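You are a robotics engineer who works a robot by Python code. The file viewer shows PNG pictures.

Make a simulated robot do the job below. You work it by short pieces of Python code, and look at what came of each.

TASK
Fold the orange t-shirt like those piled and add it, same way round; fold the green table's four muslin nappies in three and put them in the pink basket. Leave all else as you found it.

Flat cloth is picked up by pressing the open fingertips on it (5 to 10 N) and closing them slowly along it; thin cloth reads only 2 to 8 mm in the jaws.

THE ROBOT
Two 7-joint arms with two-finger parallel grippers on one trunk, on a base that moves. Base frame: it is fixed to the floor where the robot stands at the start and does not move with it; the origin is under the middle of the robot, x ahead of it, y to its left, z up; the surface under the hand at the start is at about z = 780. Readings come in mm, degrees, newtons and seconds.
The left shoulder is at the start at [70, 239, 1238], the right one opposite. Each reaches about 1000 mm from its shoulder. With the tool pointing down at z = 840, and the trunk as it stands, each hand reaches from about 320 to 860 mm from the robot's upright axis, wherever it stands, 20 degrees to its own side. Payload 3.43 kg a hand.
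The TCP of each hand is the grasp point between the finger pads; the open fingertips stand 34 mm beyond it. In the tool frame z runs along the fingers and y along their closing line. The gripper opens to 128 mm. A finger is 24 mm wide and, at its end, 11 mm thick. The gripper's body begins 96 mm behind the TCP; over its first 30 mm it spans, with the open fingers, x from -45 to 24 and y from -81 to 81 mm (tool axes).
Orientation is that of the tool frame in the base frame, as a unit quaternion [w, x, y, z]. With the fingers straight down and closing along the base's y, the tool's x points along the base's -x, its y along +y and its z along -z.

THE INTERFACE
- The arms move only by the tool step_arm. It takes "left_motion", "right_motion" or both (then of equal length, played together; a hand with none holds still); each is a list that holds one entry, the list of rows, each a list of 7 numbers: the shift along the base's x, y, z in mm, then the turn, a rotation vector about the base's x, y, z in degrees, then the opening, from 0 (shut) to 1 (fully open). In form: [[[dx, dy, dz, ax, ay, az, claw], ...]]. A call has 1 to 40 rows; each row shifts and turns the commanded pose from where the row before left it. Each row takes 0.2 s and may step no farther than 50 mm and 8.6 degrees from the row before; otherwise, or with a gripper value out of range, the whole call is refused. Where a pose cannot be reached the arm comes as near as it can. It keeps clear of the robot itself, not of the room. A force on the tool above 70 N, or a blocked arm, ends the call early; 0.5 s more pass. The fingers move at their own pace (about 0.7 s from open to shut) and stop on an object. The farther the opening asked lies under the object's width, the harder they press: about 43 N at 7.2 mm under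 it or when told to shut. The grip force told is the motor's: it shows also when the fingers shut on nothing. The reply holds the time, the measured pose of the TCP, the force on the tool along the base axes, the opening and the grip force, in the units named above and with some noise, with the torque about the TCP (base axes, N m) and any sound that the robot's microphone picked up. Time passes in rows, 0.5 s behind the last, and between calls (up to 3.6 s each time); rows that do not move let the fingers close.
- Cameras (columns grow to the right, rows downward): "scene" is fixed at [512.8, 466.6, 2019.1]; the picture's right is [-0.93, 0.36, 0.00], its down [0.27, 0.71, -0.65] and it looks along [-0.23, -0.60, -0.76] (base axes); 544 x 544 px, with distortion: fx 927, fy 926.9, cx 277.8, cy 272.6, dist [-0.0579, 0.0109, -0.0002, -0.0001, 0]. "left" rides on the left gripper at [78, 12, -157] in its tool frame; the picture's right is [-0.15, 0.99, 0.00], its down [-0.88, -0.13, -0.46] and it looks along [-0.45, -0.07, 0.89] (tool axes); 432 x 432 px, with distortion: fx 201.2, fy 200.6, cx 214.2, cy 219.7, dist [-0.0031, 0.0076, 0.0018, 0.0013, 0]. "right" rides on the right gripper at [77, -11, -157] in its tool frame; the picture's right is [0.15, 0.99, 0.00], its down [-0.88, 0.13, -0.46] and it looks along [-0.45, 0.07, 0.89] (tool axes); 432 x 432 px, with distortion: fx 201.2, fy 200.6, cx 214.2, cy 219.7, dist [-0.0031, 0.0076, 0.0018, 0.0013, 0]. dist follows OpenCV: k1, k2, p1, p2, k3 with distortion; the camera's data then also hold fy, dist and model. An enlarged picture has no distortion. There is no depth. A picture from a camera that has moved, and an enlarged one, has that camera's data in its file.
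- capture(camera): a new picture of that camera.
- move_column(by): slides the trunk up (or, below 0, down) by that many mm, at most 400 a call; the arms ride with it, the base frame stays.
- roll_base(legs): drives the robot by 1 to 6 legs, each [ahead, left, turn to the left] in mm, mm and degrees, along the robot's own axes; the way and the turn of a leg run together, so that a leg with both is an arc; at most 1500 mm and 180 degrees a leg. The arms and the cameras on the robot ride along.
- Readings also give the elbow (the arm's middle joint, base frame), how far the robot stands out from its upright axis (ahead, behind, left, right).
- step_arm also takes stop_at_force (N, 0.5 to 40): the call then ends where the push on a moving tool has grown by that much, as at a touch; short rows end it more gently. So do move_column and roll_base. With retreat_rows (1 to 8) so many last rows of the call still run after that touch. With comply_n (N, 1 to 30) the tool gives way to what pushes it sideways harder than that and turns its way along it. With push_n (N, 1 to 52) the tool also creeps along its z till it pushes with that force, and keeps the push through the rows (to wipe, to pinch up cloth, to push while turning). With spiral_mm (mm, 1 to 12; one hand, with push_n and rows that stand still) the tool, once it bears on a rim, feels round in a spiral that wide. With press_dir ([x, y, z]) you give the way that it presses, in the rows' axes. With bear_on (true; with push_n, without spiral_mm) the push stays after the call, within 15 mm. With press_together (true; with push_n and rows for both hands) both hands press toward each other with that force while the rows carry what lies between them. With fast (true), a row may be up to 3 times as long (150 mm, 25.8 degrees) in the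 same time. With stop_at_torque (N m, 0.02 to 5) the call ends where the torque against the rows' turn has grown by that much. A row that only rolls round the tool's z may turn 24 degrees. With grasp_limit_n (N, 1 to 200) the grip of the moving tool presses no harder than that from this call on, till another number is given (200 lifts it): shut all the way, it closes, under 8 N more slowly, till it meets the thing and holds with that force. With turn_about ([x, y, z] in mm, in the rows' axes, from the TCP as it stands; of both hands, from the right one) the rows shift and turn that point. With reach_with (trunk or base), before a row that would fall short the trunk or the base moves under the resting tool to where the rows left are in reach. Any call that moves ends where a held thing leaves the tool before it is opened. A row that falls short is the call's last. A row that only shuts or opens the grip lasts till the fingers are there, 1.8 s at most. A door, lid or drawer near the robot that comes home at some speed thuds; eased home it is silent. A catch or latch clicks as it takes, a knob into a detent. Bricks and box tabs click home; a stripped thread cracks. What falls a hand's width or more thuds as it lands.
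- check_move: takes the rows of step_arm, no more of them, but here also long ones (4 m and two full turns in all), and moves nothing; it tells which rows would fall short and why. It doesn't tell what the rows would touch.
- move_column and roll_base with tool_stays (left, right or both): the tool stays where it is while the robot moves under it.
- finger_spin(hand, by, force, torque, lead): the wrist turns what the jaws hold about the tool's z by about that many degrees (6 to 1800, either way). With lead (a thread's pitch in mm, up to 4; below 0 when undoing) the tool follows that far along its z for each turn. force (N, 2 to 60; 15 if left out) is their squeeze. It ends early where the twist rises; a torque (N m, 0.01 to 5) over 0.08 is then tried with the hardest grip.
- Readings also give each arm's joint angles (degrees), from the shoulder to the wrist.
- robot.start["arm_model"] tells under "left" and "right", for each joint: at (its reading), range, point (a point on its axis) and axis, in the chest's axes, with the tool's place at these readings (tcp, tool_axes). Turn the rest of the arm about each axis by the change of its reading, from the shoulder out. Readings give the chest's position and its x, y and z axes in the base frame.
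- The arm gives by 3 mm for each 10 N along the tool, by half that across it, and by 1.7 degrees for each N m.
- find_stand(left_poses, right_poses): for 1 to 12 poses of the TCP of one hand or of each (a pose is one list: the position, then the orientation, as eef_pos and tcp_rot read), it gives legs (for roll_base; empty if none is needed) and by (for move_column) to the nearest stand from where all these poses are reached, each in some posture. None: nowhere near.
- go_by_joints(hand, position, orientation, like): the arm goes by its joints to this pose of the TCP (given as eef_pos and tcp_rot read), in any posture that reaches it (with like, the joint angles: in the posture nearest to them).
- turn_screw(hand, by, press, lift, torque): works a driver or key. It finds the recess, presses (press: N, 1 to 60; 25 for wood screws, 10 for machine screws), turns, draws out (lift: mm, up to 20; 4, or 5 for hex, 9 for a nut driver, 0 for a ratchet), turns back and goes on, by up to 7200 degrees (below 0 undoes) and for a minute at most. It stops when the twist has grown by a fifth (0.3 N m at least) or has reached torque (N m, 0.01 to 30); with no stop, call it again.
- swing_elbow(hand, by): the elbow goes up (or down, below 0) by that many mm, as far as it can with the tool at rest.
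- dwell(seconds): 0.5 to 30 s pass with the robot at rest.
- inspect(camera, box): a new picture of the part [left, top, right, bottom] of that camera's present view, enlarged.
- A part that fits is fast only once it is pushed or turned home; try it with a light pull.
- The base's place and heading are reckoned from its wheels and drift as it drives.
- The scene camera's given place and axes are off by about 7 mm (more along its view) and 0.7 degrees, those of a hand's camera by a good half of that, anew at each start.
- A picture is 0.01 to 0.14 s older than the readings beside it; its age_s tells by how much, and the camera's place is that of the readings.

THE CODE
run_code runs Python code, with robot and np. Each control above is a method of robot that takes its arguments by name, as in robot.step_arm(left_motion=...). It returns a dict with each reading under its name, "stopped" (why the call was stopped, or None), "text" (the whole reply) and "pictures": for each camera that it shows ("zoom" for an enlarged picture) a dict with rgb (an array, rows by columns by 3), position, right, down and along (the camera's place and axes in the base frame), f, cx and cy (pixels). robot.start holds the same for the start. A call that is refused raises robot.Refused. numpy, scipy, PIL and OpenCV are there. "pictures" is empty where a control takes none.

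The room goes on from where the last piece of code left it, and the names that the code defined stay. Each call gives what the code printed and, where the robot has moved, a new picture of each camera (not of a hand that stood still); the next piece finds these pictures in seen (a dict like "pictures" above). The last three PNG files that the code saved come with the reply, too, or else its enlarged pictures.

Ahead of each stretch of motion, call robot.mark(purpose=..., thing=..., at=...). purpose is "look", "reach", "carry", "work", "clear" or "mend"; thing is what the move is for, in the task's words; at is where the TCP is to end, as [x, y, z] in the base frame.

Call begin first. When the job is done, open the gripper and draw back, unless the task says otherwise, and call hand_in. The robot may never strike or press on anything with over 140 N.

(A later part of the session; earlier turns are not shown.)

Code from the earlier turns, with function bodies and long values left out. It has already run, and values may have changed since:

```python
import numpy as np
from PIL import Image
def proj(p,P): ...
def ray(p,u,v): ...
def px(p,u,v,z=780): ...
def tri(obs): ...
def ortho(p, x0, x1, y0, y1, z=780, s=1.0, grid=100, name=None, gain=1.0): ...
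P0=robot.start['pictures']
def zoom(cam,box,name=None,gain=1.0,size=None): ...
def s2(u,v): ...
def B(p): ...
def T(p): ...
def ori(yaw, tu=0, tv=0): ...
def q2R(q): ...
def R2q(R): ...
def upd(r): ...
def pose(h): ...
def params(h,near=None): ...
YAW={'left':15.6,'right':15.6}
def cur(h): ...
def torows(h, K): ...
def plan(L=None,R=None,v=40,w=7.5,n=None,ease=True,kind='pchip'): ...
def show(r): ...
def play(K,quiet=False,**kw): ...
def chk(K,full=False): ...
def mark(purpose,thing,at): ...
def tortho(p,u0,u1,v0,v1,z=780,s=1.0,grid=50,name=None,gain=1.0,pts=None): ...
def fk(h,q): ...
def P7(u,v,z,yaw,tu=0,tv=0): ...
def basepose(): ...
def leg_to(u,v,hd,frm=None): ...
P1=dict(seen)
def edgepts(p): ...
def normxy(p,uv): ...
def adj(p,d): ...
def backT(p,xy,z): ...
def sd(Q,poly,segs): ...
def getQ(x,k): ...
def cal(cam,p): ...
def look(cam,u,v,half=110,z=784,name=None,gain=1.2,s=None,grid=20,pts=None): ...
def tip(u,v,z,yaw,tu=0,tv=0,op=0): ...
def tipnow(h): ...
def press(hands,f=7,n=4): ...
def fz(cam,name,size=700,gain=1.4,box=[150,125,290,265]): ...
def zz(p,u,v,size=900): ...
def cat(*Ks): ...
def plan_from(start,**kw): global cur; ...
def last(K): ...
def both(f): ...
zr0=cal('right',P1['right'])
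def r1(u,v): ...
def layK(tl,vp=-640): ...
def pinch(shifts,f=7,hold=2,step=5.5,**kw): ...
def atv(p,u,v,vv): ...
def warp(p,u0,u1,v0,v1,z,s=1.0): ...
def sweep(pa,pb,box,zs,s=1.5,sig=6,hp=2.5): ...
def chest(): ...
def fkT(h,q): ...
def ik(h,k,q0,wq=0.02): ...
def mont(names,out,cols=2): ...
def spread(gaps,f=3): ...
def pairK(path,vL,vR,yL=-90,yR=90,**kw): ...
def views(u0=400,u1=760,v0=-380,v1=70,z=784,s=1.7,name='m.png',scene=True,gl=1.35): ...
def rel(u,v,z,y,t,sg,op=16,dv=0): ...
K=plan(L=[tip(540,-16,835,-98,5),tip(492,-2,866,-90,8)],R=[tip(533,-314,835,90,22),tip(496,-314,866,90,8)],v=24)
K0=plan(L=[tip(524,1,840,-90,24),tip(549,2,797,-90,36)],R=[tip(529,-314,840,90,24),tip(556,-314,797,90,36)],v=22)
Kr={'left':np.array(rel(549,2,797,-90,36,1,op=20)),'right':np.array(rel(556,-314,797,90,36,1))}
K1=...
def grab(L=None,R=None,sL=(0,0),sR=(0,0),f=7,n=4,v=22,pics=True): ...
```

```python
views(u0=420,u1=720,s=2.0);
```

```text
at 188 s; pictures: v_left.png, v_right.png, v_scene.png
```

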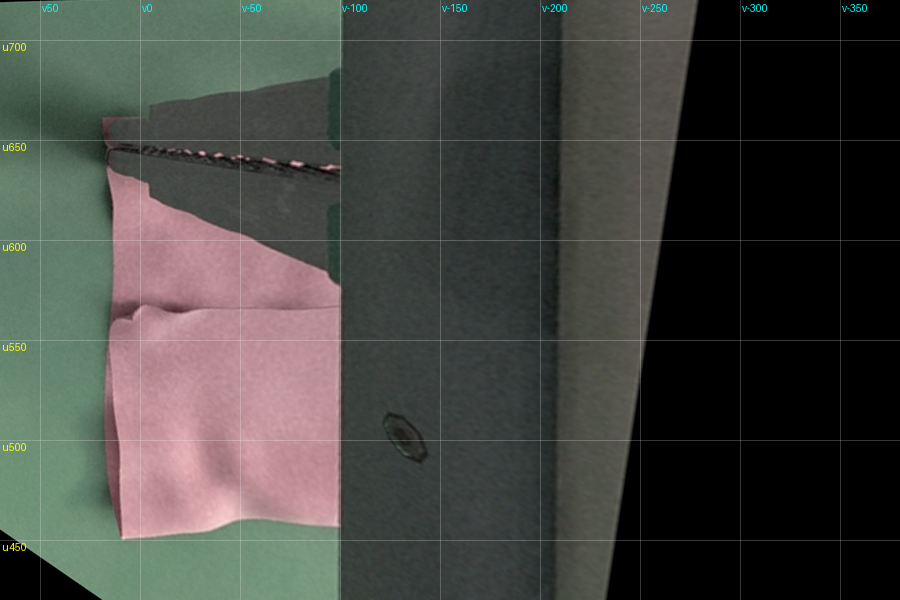

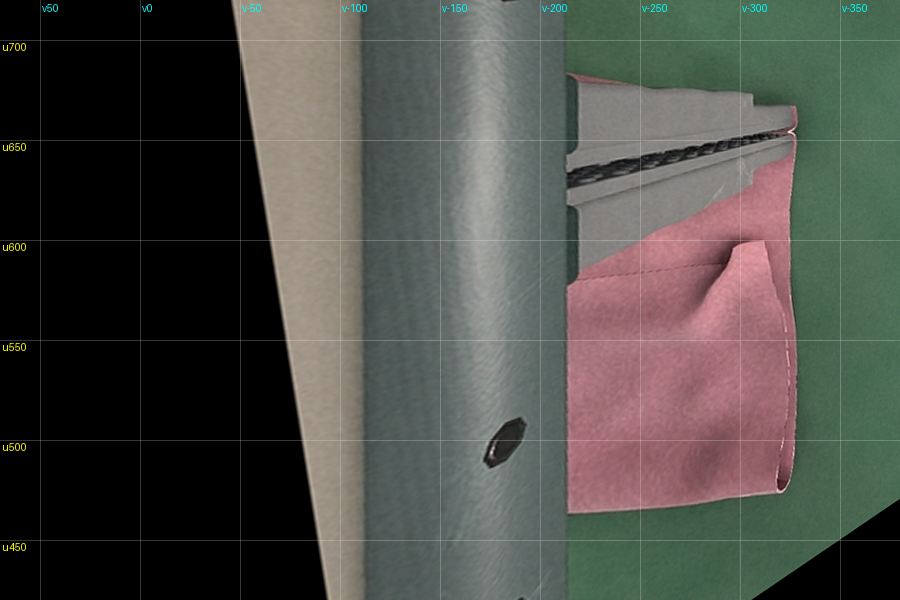

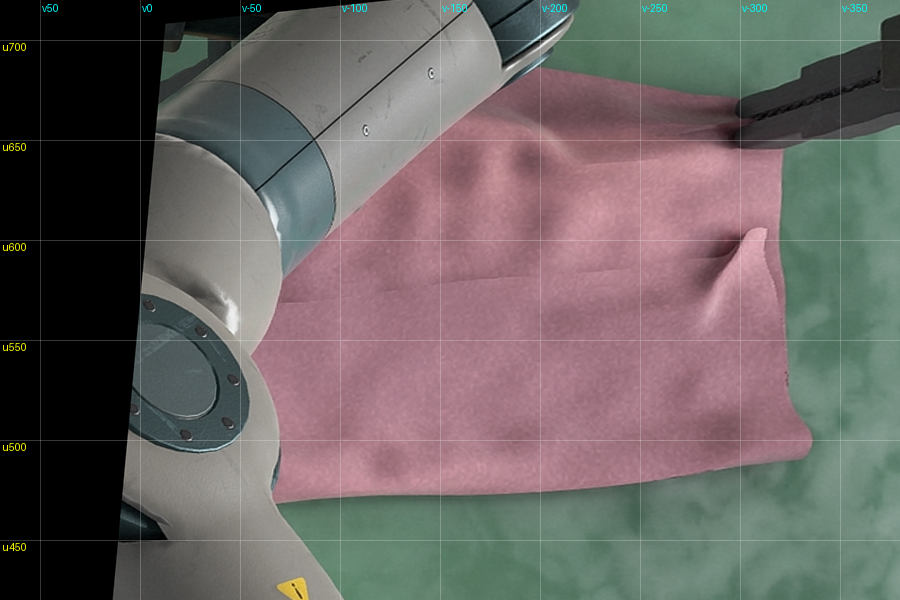

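```python
mark('work','pink muslin nappy',[507,-314,818])
K=plan(L=[tip(630,4,818,-90,-14),tip(578,4,843,-90,-32),tip(530,4,826,-90,-48),tip(506,4,799,-90,-54)],
       R=[tip(642,-314,815,90,-14),tip(596,-314,837,90,-32),tip(554,-314,823,90,-48),tip(533,-314,799,90,-54)],v=20,w=6)
r=chk(K)
if 'every row' in r['text']:
    r=play(K); print(tipnow('left'),tipnow('right'))
    views(u0=420,u1=720,s=2.0)
```

```text
check 13 rows: every row is in reach
t=190.8 stopped=None
 l: uvz=[476.7   4.8 815.5] ypr=[-90.  -53.5   0. ] open=2.0 gf=27.2 F=[-0.5, -1.7, 3.8] j=[49, 38, -118, 119, -21, -86, 25] elb=[ 332.  303. 1109.]
 r: uvz=[ 502.6 -314.8  815.8] ypr=[ 90.1 -53.7   0.2] open=2.0 gf=32.4 F=[0.8, -3.8, 1.8] j=[46, 33, -111, 115, -18, -87, 20] elb=[ 343. -625. 1085.]
 ! left joints allow a turn about the tool's z of: [220.0, -260.0]
 ! right joints allow a turn about the tool's z of: [250.0, -220.0]
[504.02370417   4.74766057 795.29501313] [ 529.9767982  -314.96315395  795.66327444]
at 191 s; pictures: scene, right, left, v_left.png, v_right.png, v_scene.png
```

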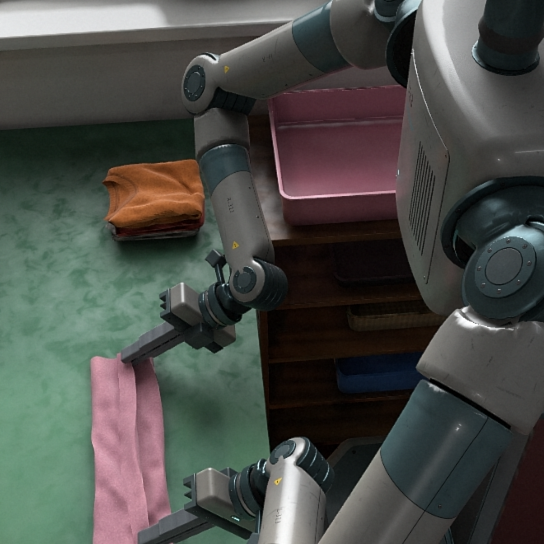

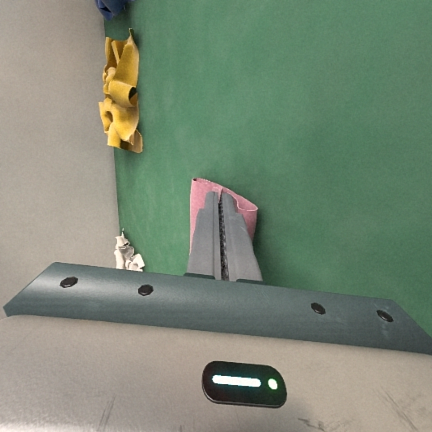

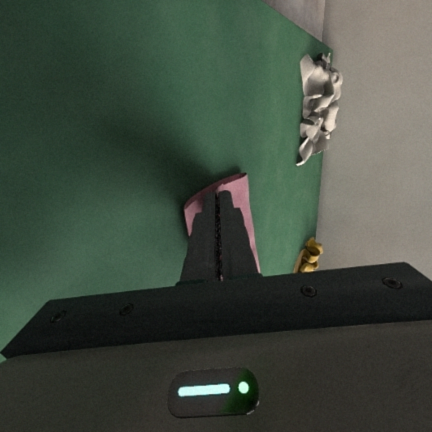

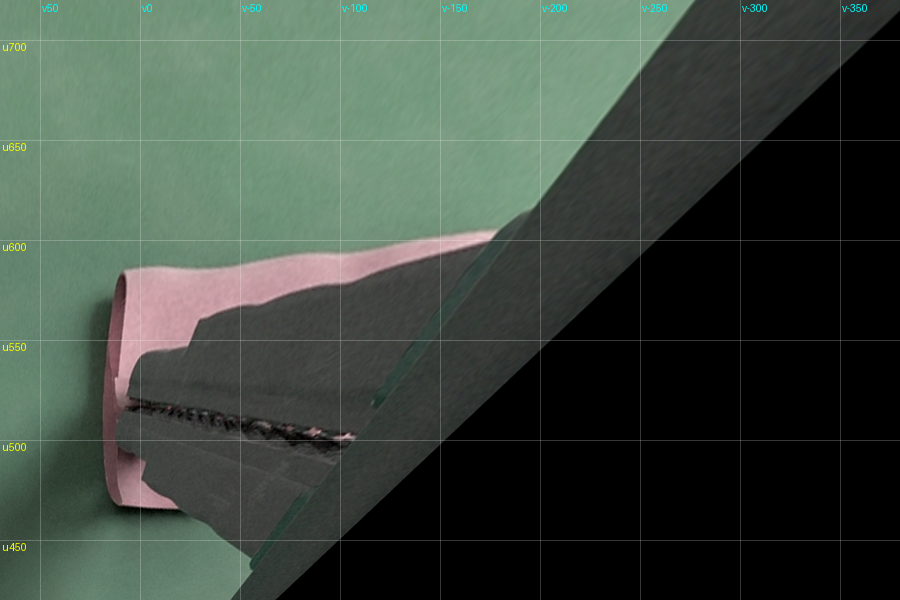

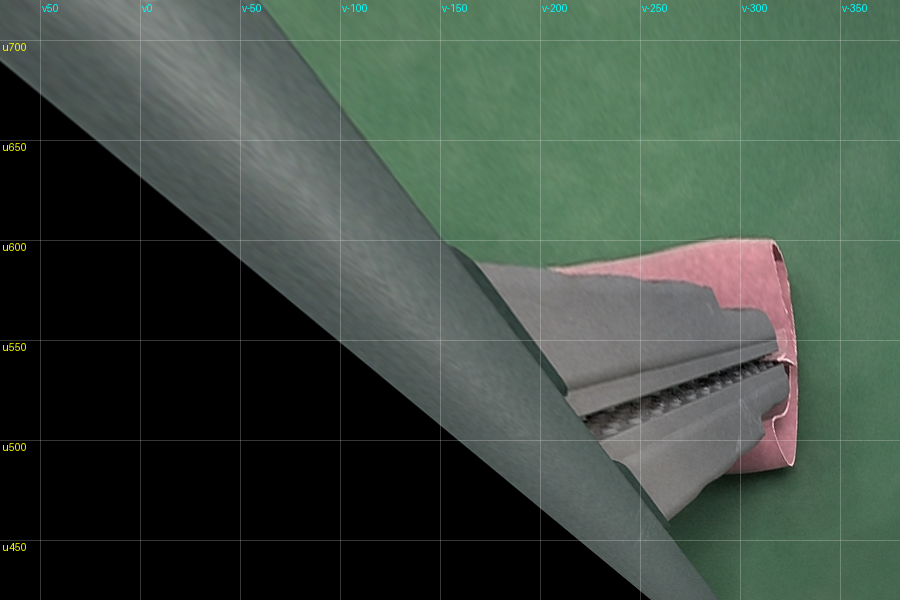

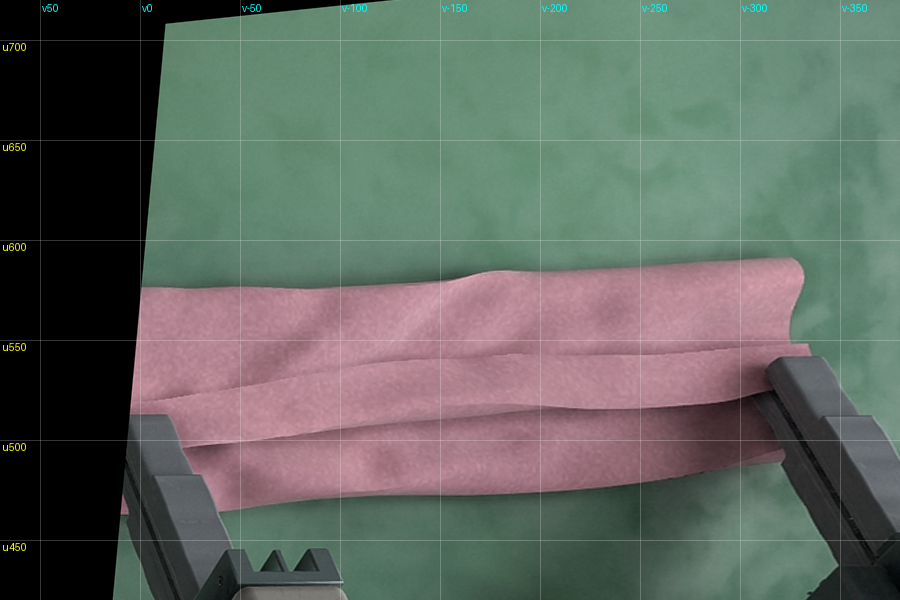

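```python
mark('clear','pink muslin nappy',[500,-325,880])
def rel2(u,v,z,y,t,sg,op=16):
    return [tip(u,v,z+3,y,t,0,op),tip(u+sg*1,v,z+5,y,t,0,op),tip(u+sg*4,v,z+6,y,t,0,op),tip(u+sg*14,v,z+11,y,t-sg*2,0,op),tip(u+sg*27,v,z+22,y,t-sg*8,0,op)]
Kr={'left':np.array(rel2(504,4.5,796,-90,-53.5,-1)),'right':np.array(rel2(530,-315,796,90,-53.5,-1))}
K1=plan_from(last(Kr),L=[tip(478,10,848,-65,-25,0,28),tip(512,10,850,0,0,0,40)],R=[tip(504,-320,848,65,-25,0,28),tip(536,-322,850,0,0,0,40)],ease=False,w=7.5)
K=cat(Kr,K1); r=chk(K); r=play(K)
views(u0=400,u1=700,s=2.0);
```

```text
check 19 rows: every row is in reach
t=195.1 stopped=None
 l: uvz=[511.7   9.5 884.1] ypr=[0.1 0.6 0.2] open=39.1 gf=0.1 F=[-0.6, 0.7, 0.7] j=[56, 40, -82, 111, 61, -86, 70] elb=[ 364.  313. 1162.]
 r: uvz=[ 536.3 -322.6  884. ] ypr=[-0.3 -0.2 -0. ] open=38.4 gf=0.0 F=[0.3, 0.5, 0.3] j=[49, 32, -71, 106, 56, -94, 67] elb=[ 372. -621. 1114.]
 ! left joints allow a turn about the tool's z of: [250.0, -120.0]
 ! right joints allow a turn about the tool's z of: [120.0, -250.0]
at 195 s; pictures: scene, right, left, v_left.png, v_right.png, v_scene.png
```

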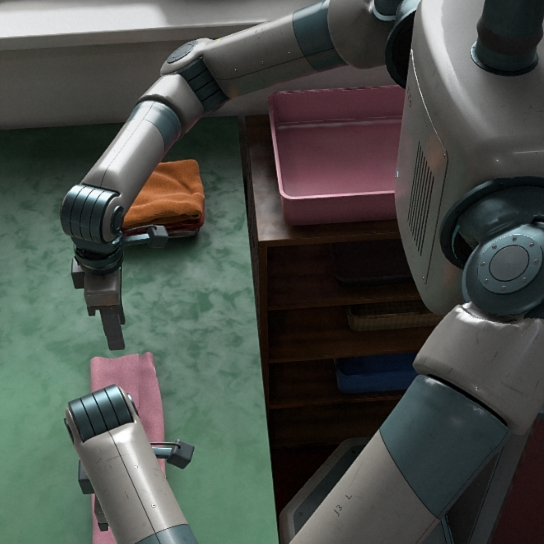

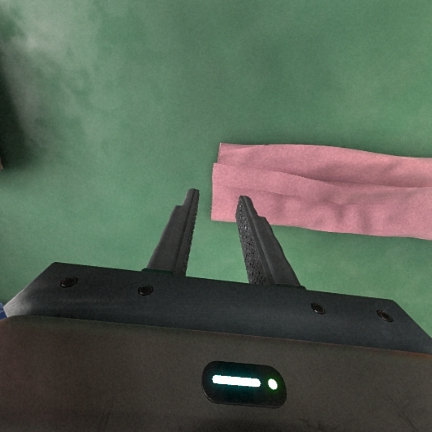

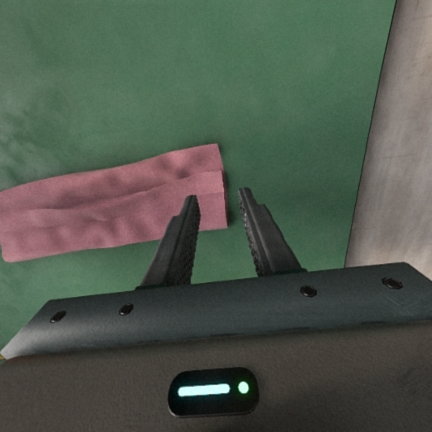

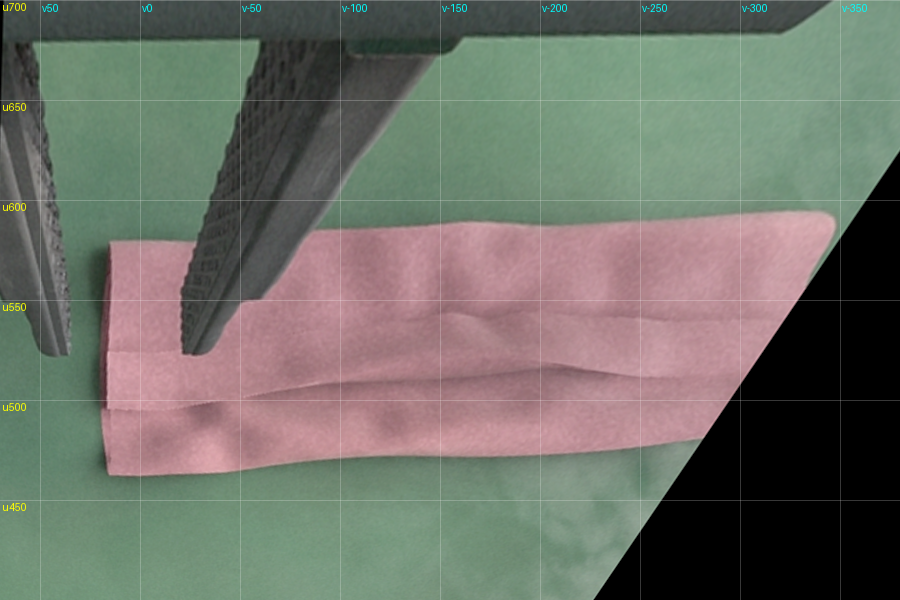

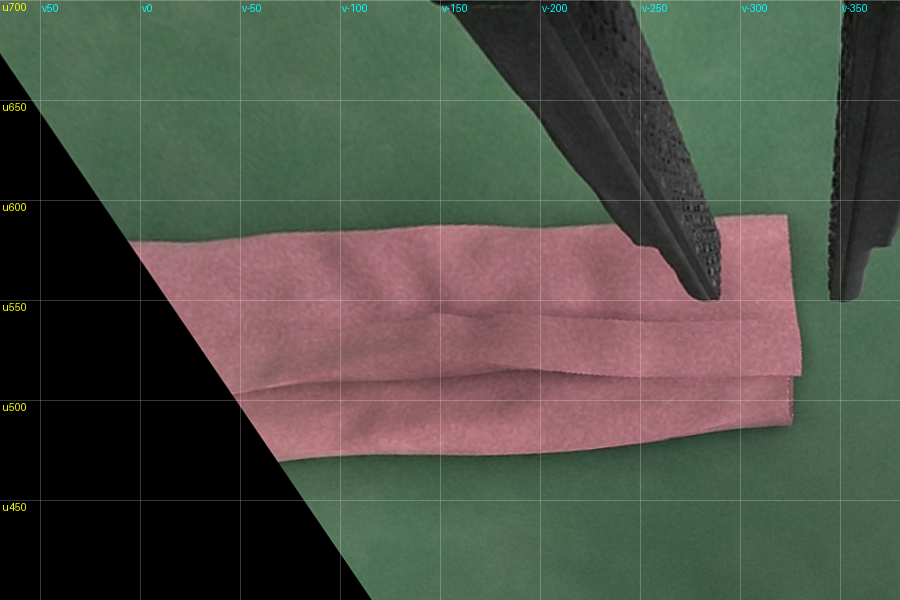

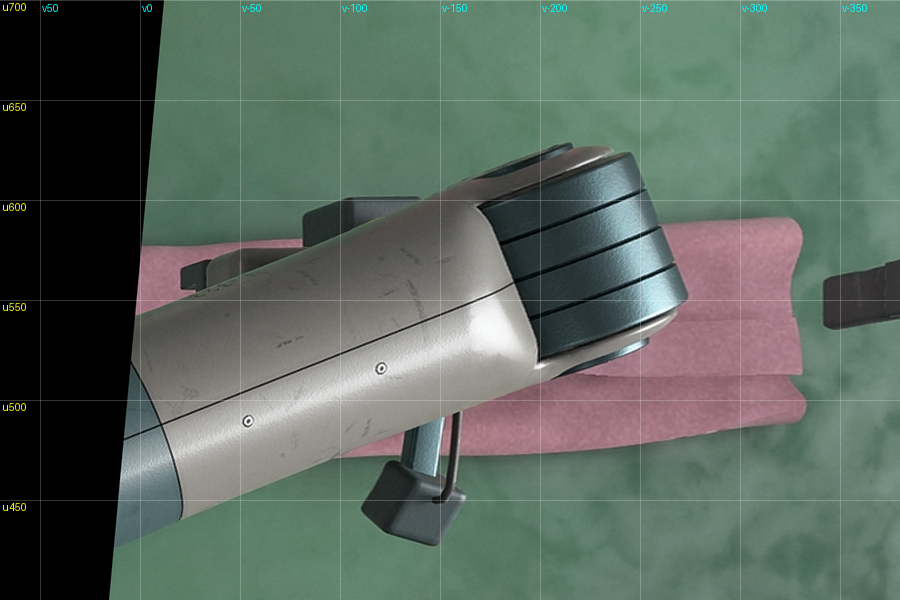

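```python
zoom('right',[190,135,290,235],'a.png',1.2,900); zoom('left',[150,135,250,235],'b.png',1.3,900); zoom('scene',[85,340,175,430],'c.png',1.0,900);
```

```text
at 195 s; pictures: a.png, b.png, c.png
```

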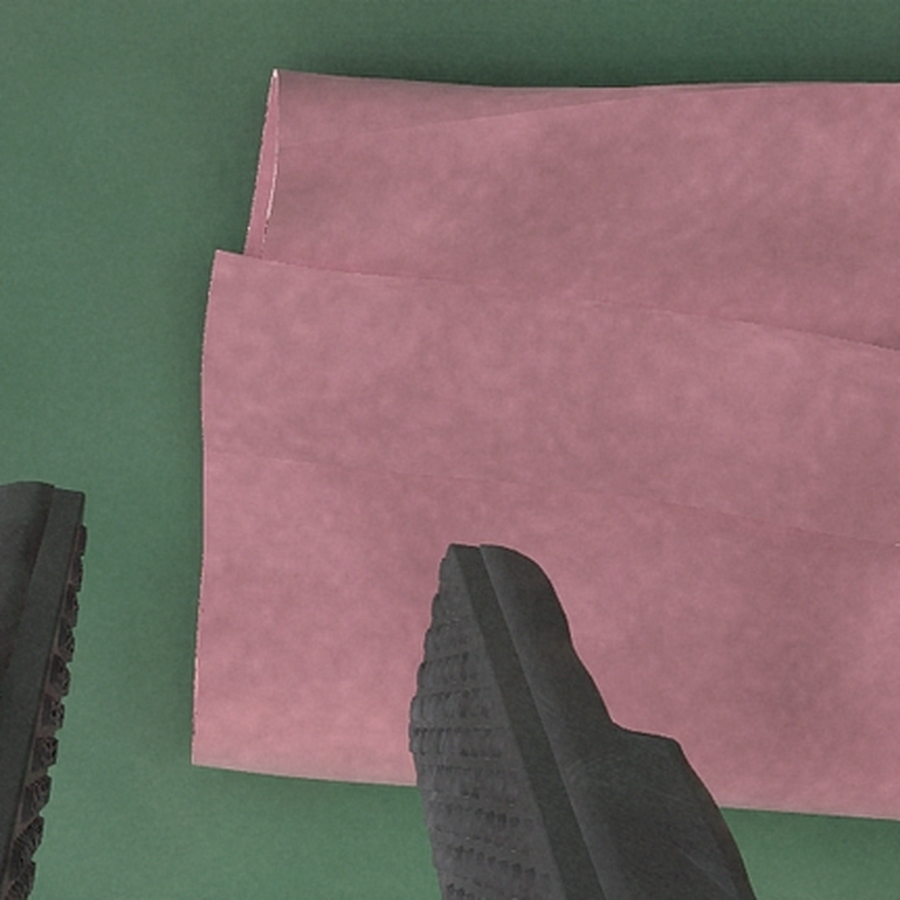

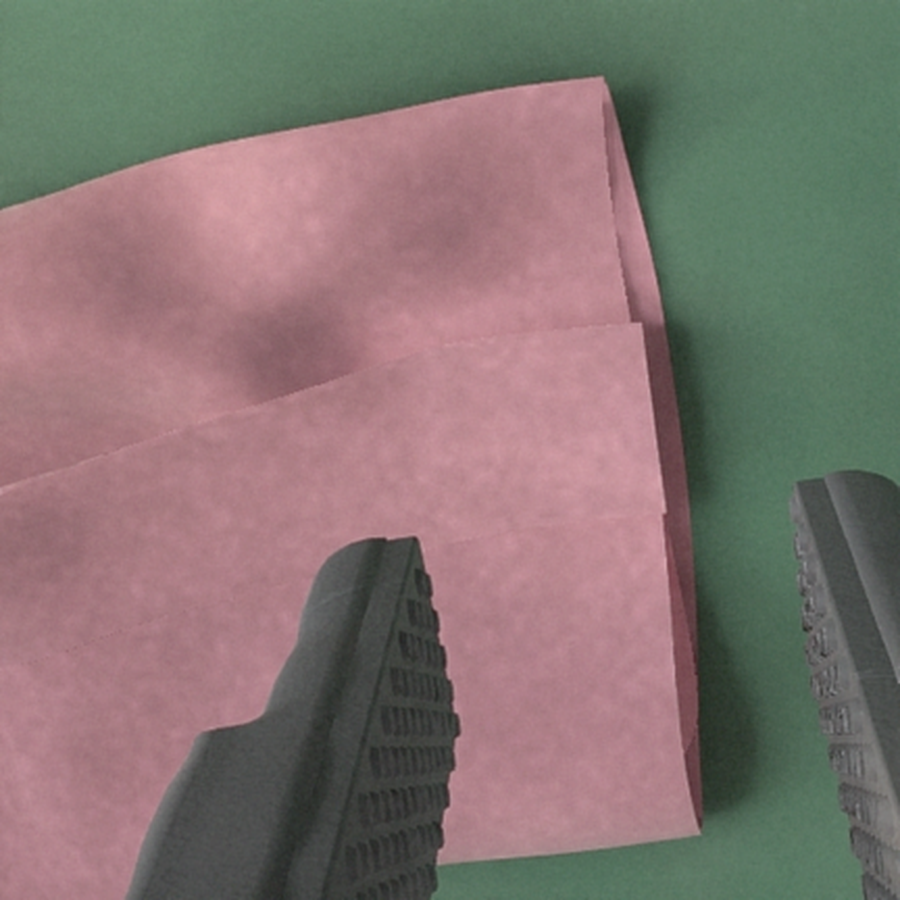

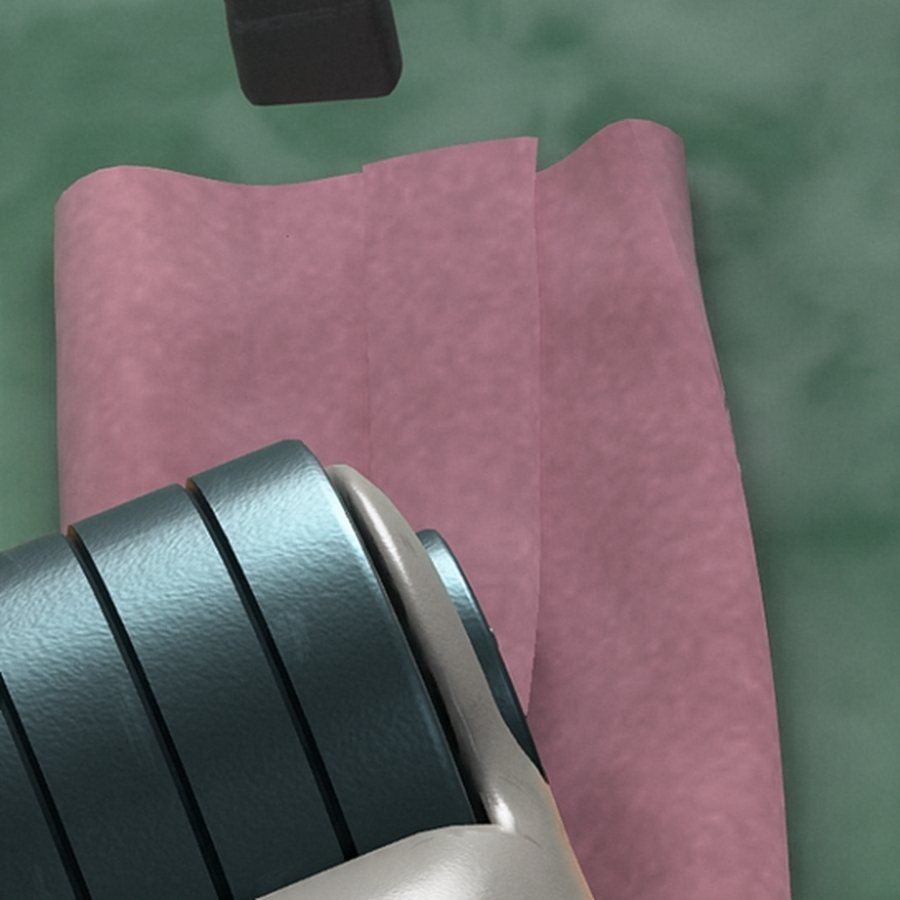

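```python
mark('reach','pink muslin nappy',[578,-312,816])
r=grab(L=[tip(550,4,835,-60,0,0,38),tip(565,2,806,-88,0,0,38),tip(565,2,784,-88,0,0,38)],R=[tip(564,-316,835,60,0,0,38),tip(578,-311,806,91,0,0,38),tip(578,-311,784,91,0,0,38)],sL=(-17,0),sR=(-17,0),f=5)
```

```text
[(array([565. ,   2. , 782.4]), [-0.3, 0.4, 6.0]), (array([ 577.6, -310.5,  781.8]), [1.0, -0.5, 5.7])]
t=202.3 stopped=None
 l: uvz=[550.1   2.1 816.7] ypr=[-88.   -0.5   0.5] open=8.2 gf=33.6 F=[4.0, -0.3, 6.3] j=[62, 36, -96, 97, 62, -71, -21] elb=[ 396.  283. 1175.]
 r: uvz=[ 561.2 -308.2  818.8] ypr=[91.3 -0.3  0.1] open=3.1 gf=42.8 F=[2.6, 3.5, 6.6] j=[56, 29, -87, 94, 59, -78, -24] elb=[ 404. -599. 1140.]
 ! left joints allow a turn about the tool's z of: [160.0, -260.0]
 ! right joints allow a turn about the tool's z of: [250.0, -160.0]
[array([550.4,   1.8, 782.7]), array([ 561.4, -308.3,  784.8])]
at 202 s; pictures: scene, right, left, m.png
```

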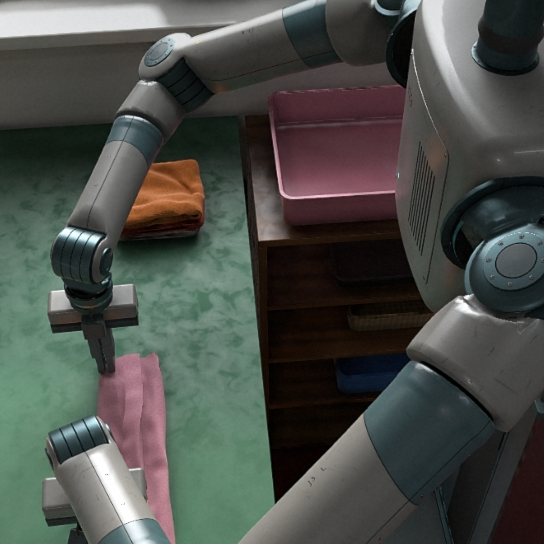

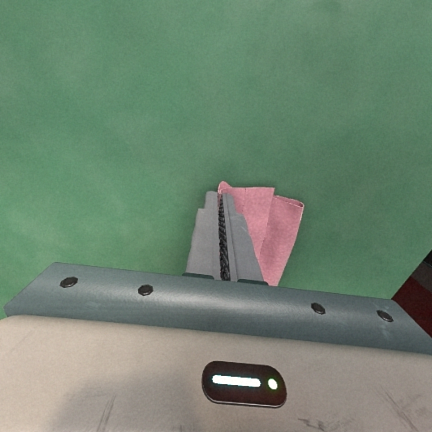

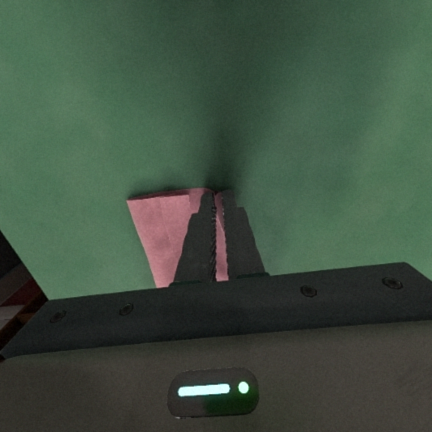

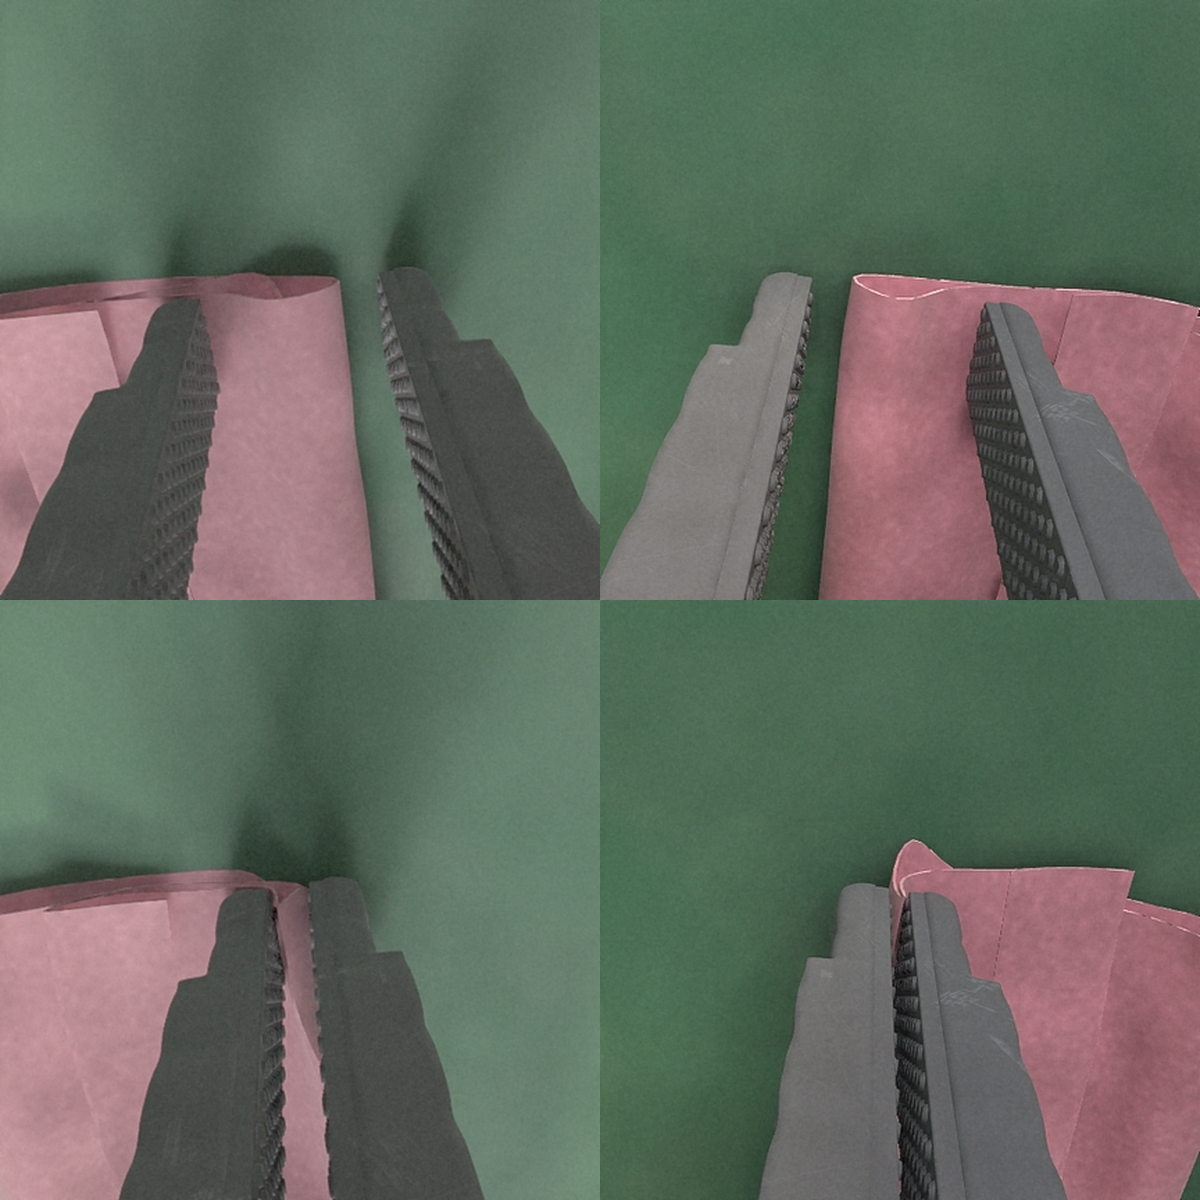

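```python
mark('carry','pink muslin nappy',[500,-310,975])
K=plan(L=[tip(530,2,850,-90),tip(500,2,940,-90)],R=[tip(535,-309,850,90),tip(500,-310,940,90)],v=26)
r=play(K)
fz('left','a0.png',700,1.5,box=[130,120,310,300]); fz('right','a1.png',700,1.0,box=[130,120,310,300]); mont(['a0.png','a1.png'],'m.png'); zoom('scene',[20,280,284,544],'b.png',1.1,900);
```

```text
t=204.5 stopped=None
 l: uvz=[497.7   2.1 971.5] ypr=[-90.    0.2  -0.1] open=3.1 gf=13.7 F=[0.0, 0.5, -0.9] j=[73, 42, -92, 120, 72, -85, -11] elb=[ 398.  324. 1250.]
 r: uvz=[ 499.3 -312.5  971. ] ypr=[89.8  0.  -0. ] open=3.1 gf=43.2 F=[0.5, 0.8, -0.5] j=[64, 35, -81, 118, 68, -94, -9] elb=[ 411. -640. 1198.]
 ! left joints allow a turn about the tool's z of: [160.0, -190.0]
 ! right joints allow a turn about the tool's z of: [190.0, -170.0]
at 205 s; pictures: scene, right, left, m.png, b.png
```

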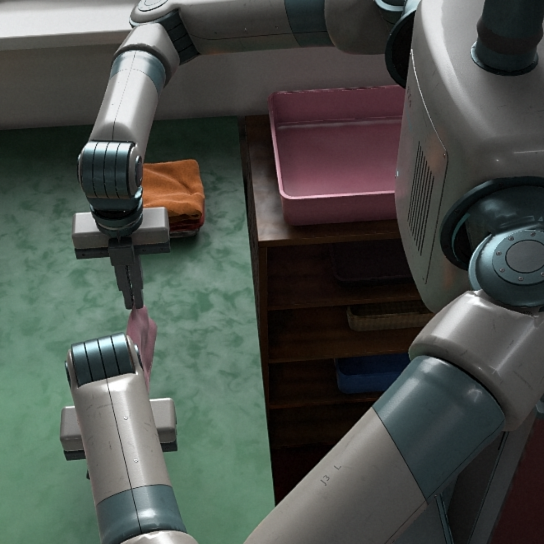

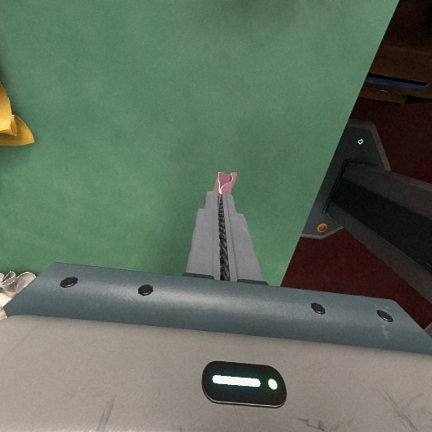

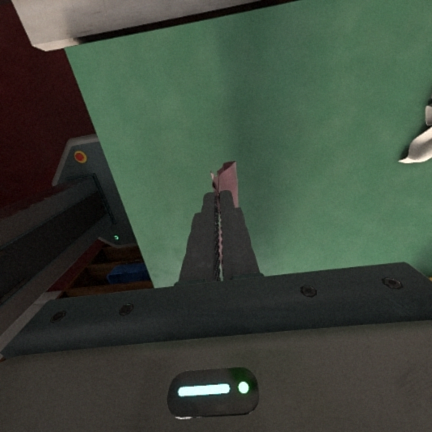

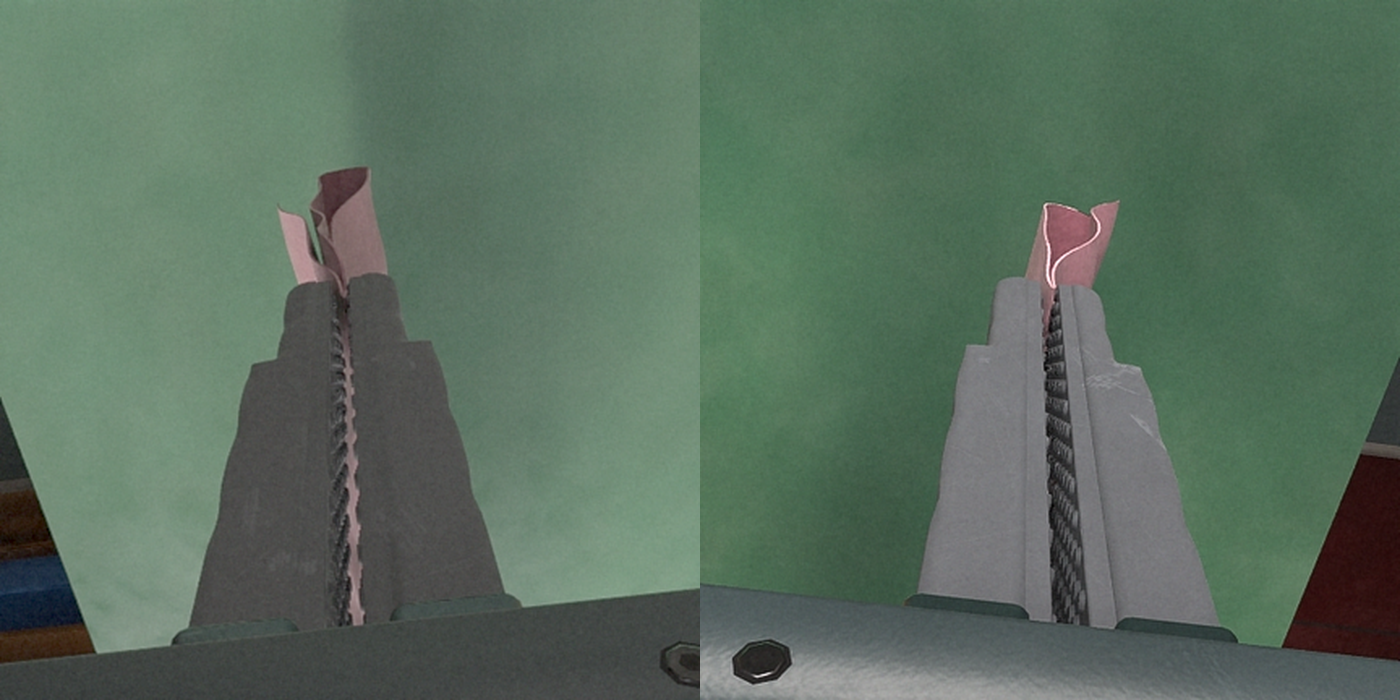

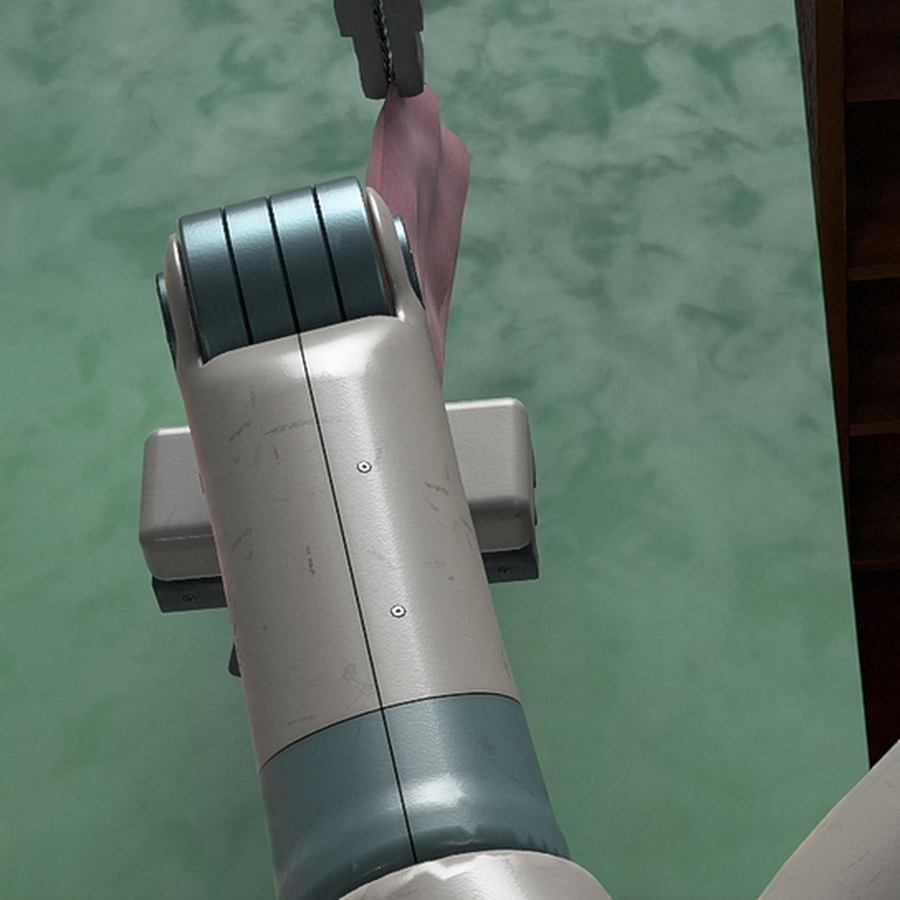

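```python
fz('left','a0.png',700,1.6,box=[190,150,250,210]); fz('right','a1.png',700,1.0,box=[195,155,255,215]); mont(['a0.png','a1.png'],'m.png')
zs=cal('scene',zoom('scene',[255,70,415,230],'a.png',1.3,900))
Image.fromarray(P1['right']['rgb'][:200,:240]).resize((960,800),Image.LANCZOS).save('b.png')
```

```text
at 205 s; pictures: m.png, a.png, b.png
```

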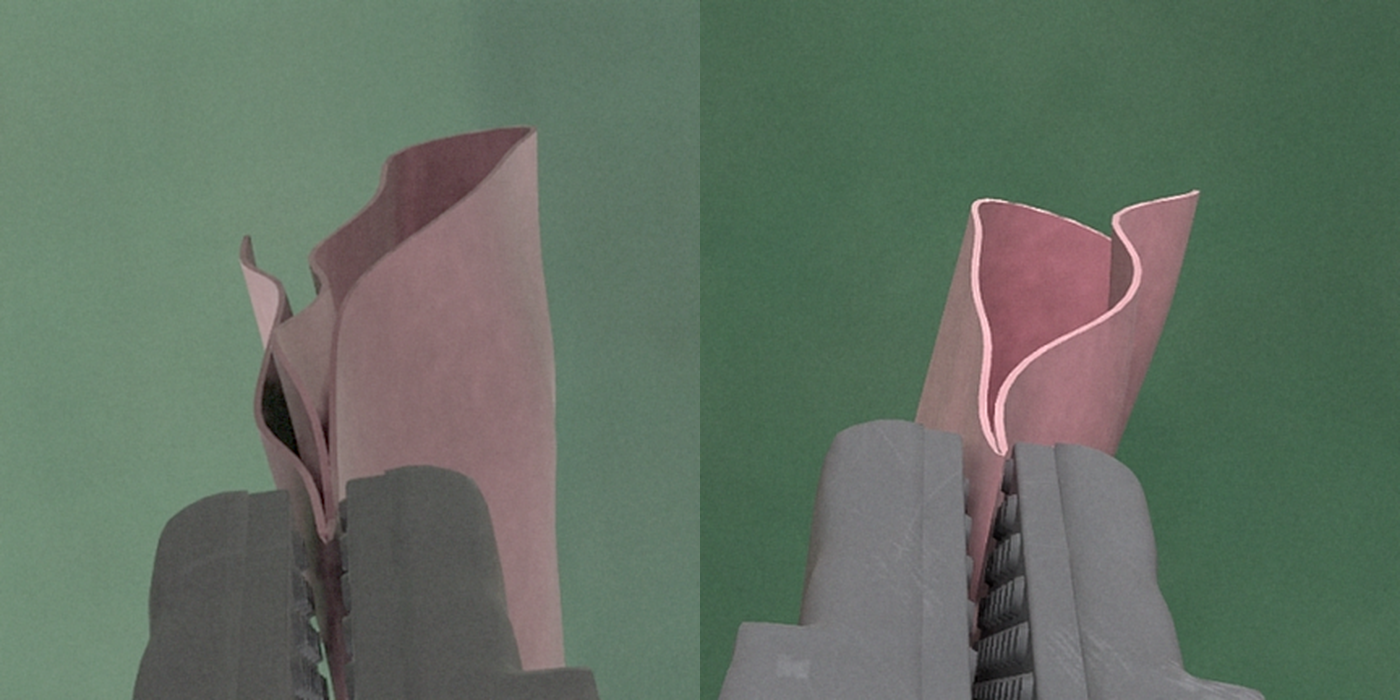

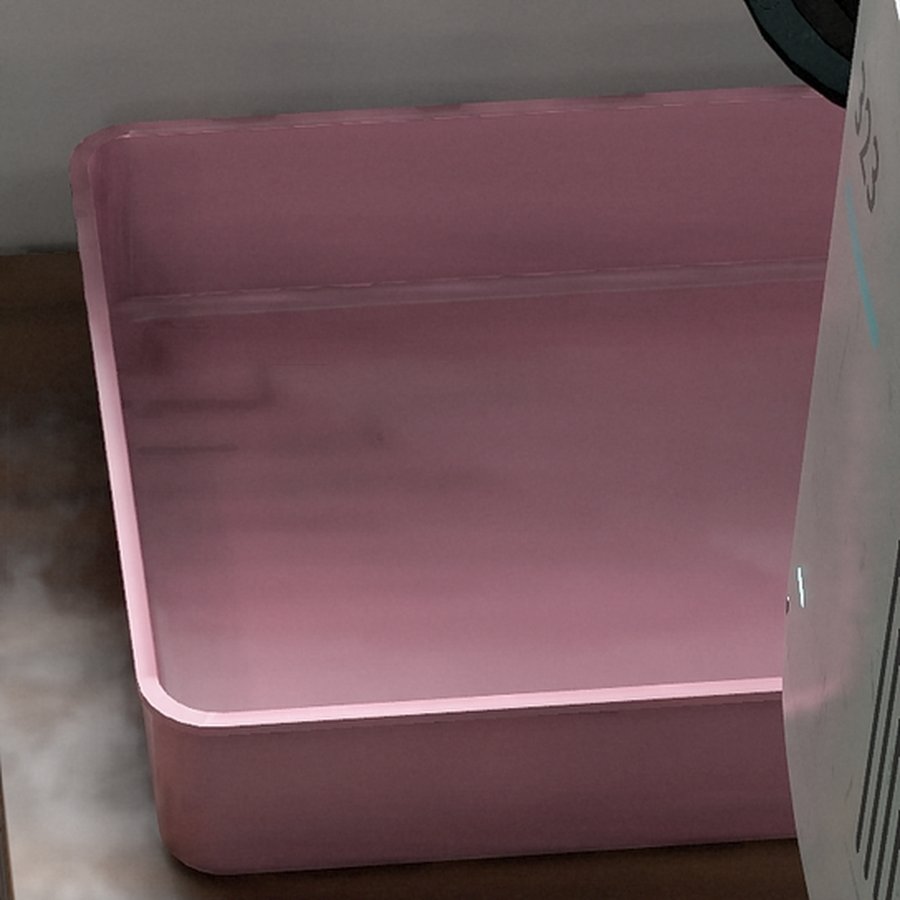

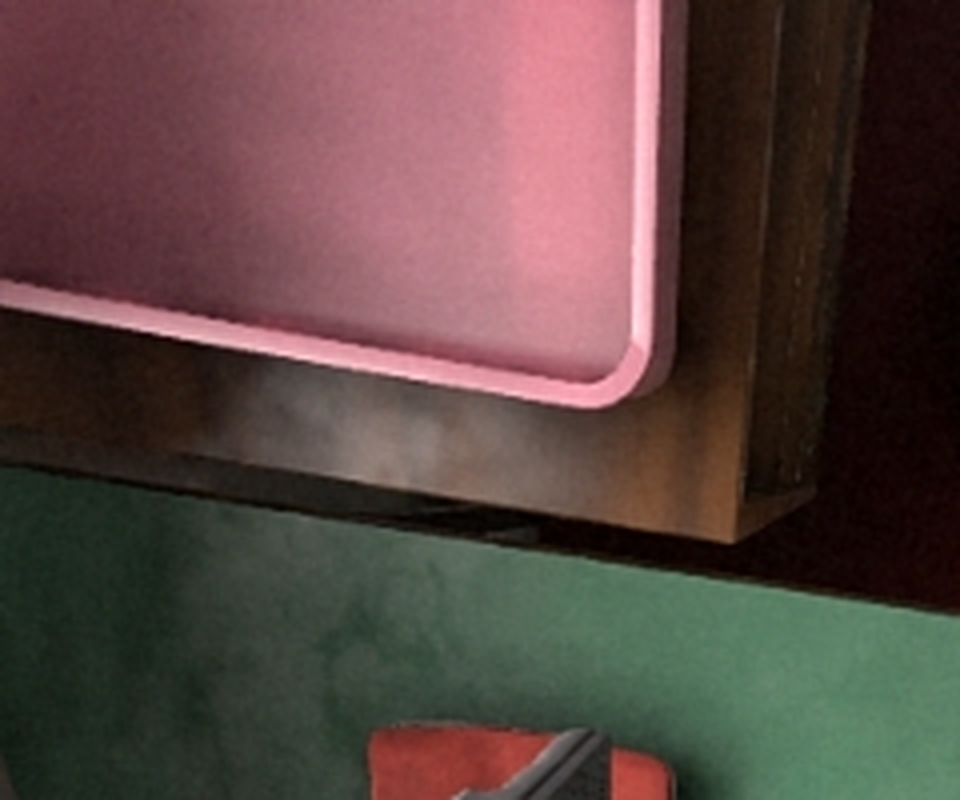

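```python
def r1b(u,v): return (zr0,(u+.5)/4-.5,(v+.5)/4-.5)
X,e=tri([zz(zs,166,707),r1b(628,381)]); print('rim corner',T(X).round(),e); zrim=T(X)[2]
X2,e=tri([(cal('scene',P0['scene']),*s2(519,483)),r1b(735,541)]); print('shelf corner',T(X2).round(),e); zsh=T(X2)[2]
for uv in [(500,703),(110,450),(500,112)]: print('rim',T(px(*zz(zs,*uv),z=zrim)).round())
print('bottom outer',T(px(*zz(zs,500,857),z=zsh)).round(),'floor far',T(px(*zz(zs,500,300),z=zsh+5)).round())
S0=cal('scene',P0['scene'])
for uv in [(955,166),(990,240)]: print('far end',T(px(S0,*s2(*uv),z=zrim)).round())
print('wall',T(px(*zz(zs,30,252),z=zsh)).round())
```

```text
rim corner [ 244. -596.  865.] [array([ 4.1, -0. ]), array([-0.1,  1.8])]
shelf corner [ 294. -568.  780.] [array([0.2, 0. ]), array([-0. ,  0.1])]
rim [ 140. -588.  865.]
rim [ 253. -720.  865.]
rim [  98. -888.  865.]
bottom outer [ 133. -602.  780.] floor far [  94. -881.  785.]
far end [-175. -887.  865.]
far end [-182. -770.  865.]
wall [ 264. -930.  780.]
at 205 s; pictures: none, as the robot has not moved
```

```python
mark('carry','pink muslin nappy',[-120,-640,1030])
K=plan(L=[tip(470,1,1000,-90)],R=[tip(470,-312,1000,90)],v=25)
r=play(K,quiet=True)
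lg=leg_to(-35,-180,-90); print(lg)
r=upd(robot.roll_base(legs=[lg])); YAW['left']-=90; YAW['right']-=90; show(r); print(basepose(),r['stands out'])
```

```text
[-31.806572318286168, -33.60976278578652, -90.40000000000002]
t=210.5 stopped=None
 l: uvz=[ 113.2 -658.2 1033.8] ypr=[-184.2    0.1    0. ] open=3.1 gf=12.6 F=[-0.5, 0.5, 0.2] j=[77, 44, -89, 128, 78, -90, -6] elb=[ 449. -611. 1280.]
 r: uvz=[-199.  -634.4 1033.8] ypr=[-4.  -0.1 -0.4] open=3.1 gf=42.9 F=[0.3, -0.3, -0.5] j=[69, 36, -79, 126, 76, -98, -2] elb=[-529. -561. 1230.]
[ -32.95015476 -179.4722466   -94.1       ] [530.0, 300.0, 580.0, 540.0]
at 210 s; pictures: scene, right, left
```

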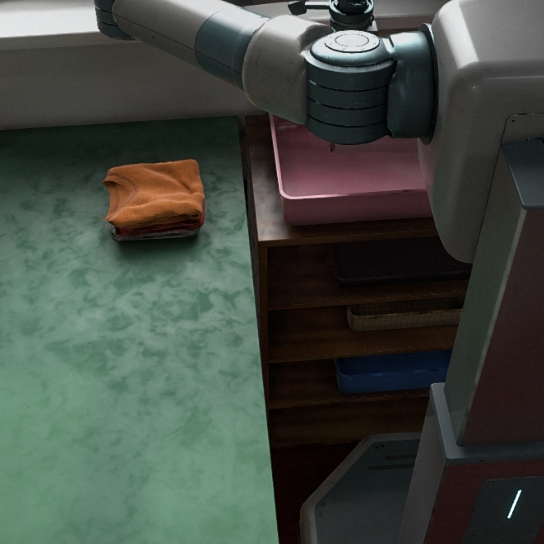

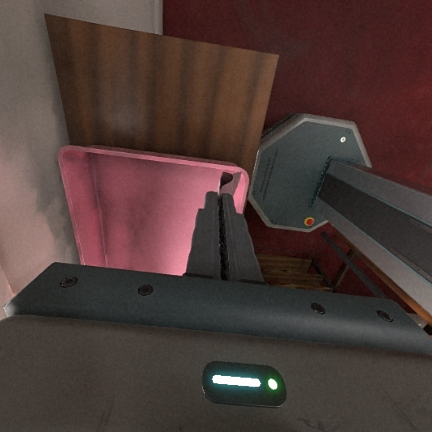

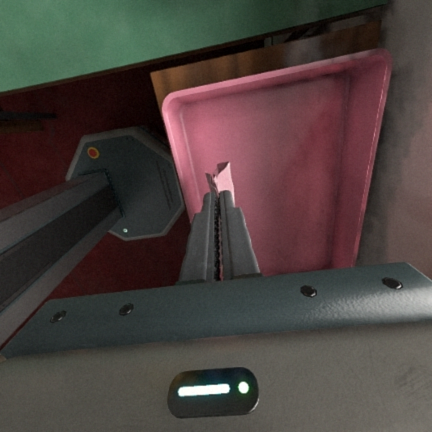

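```python
def bviews(z=865,s=1.6,gain=1.3):
    for c in ('left','right'):
        tortho(cal(c,robot.capture(camera=c)['pictures'][c]),-260,320,-960,-520,z=z,s=s,name=f'v_{c}.png',gain=gain)
    mont(['v_left.png','v_right.png'],'m.png')
bviews()
```

```text
at 211 s; pictures: m.png
```

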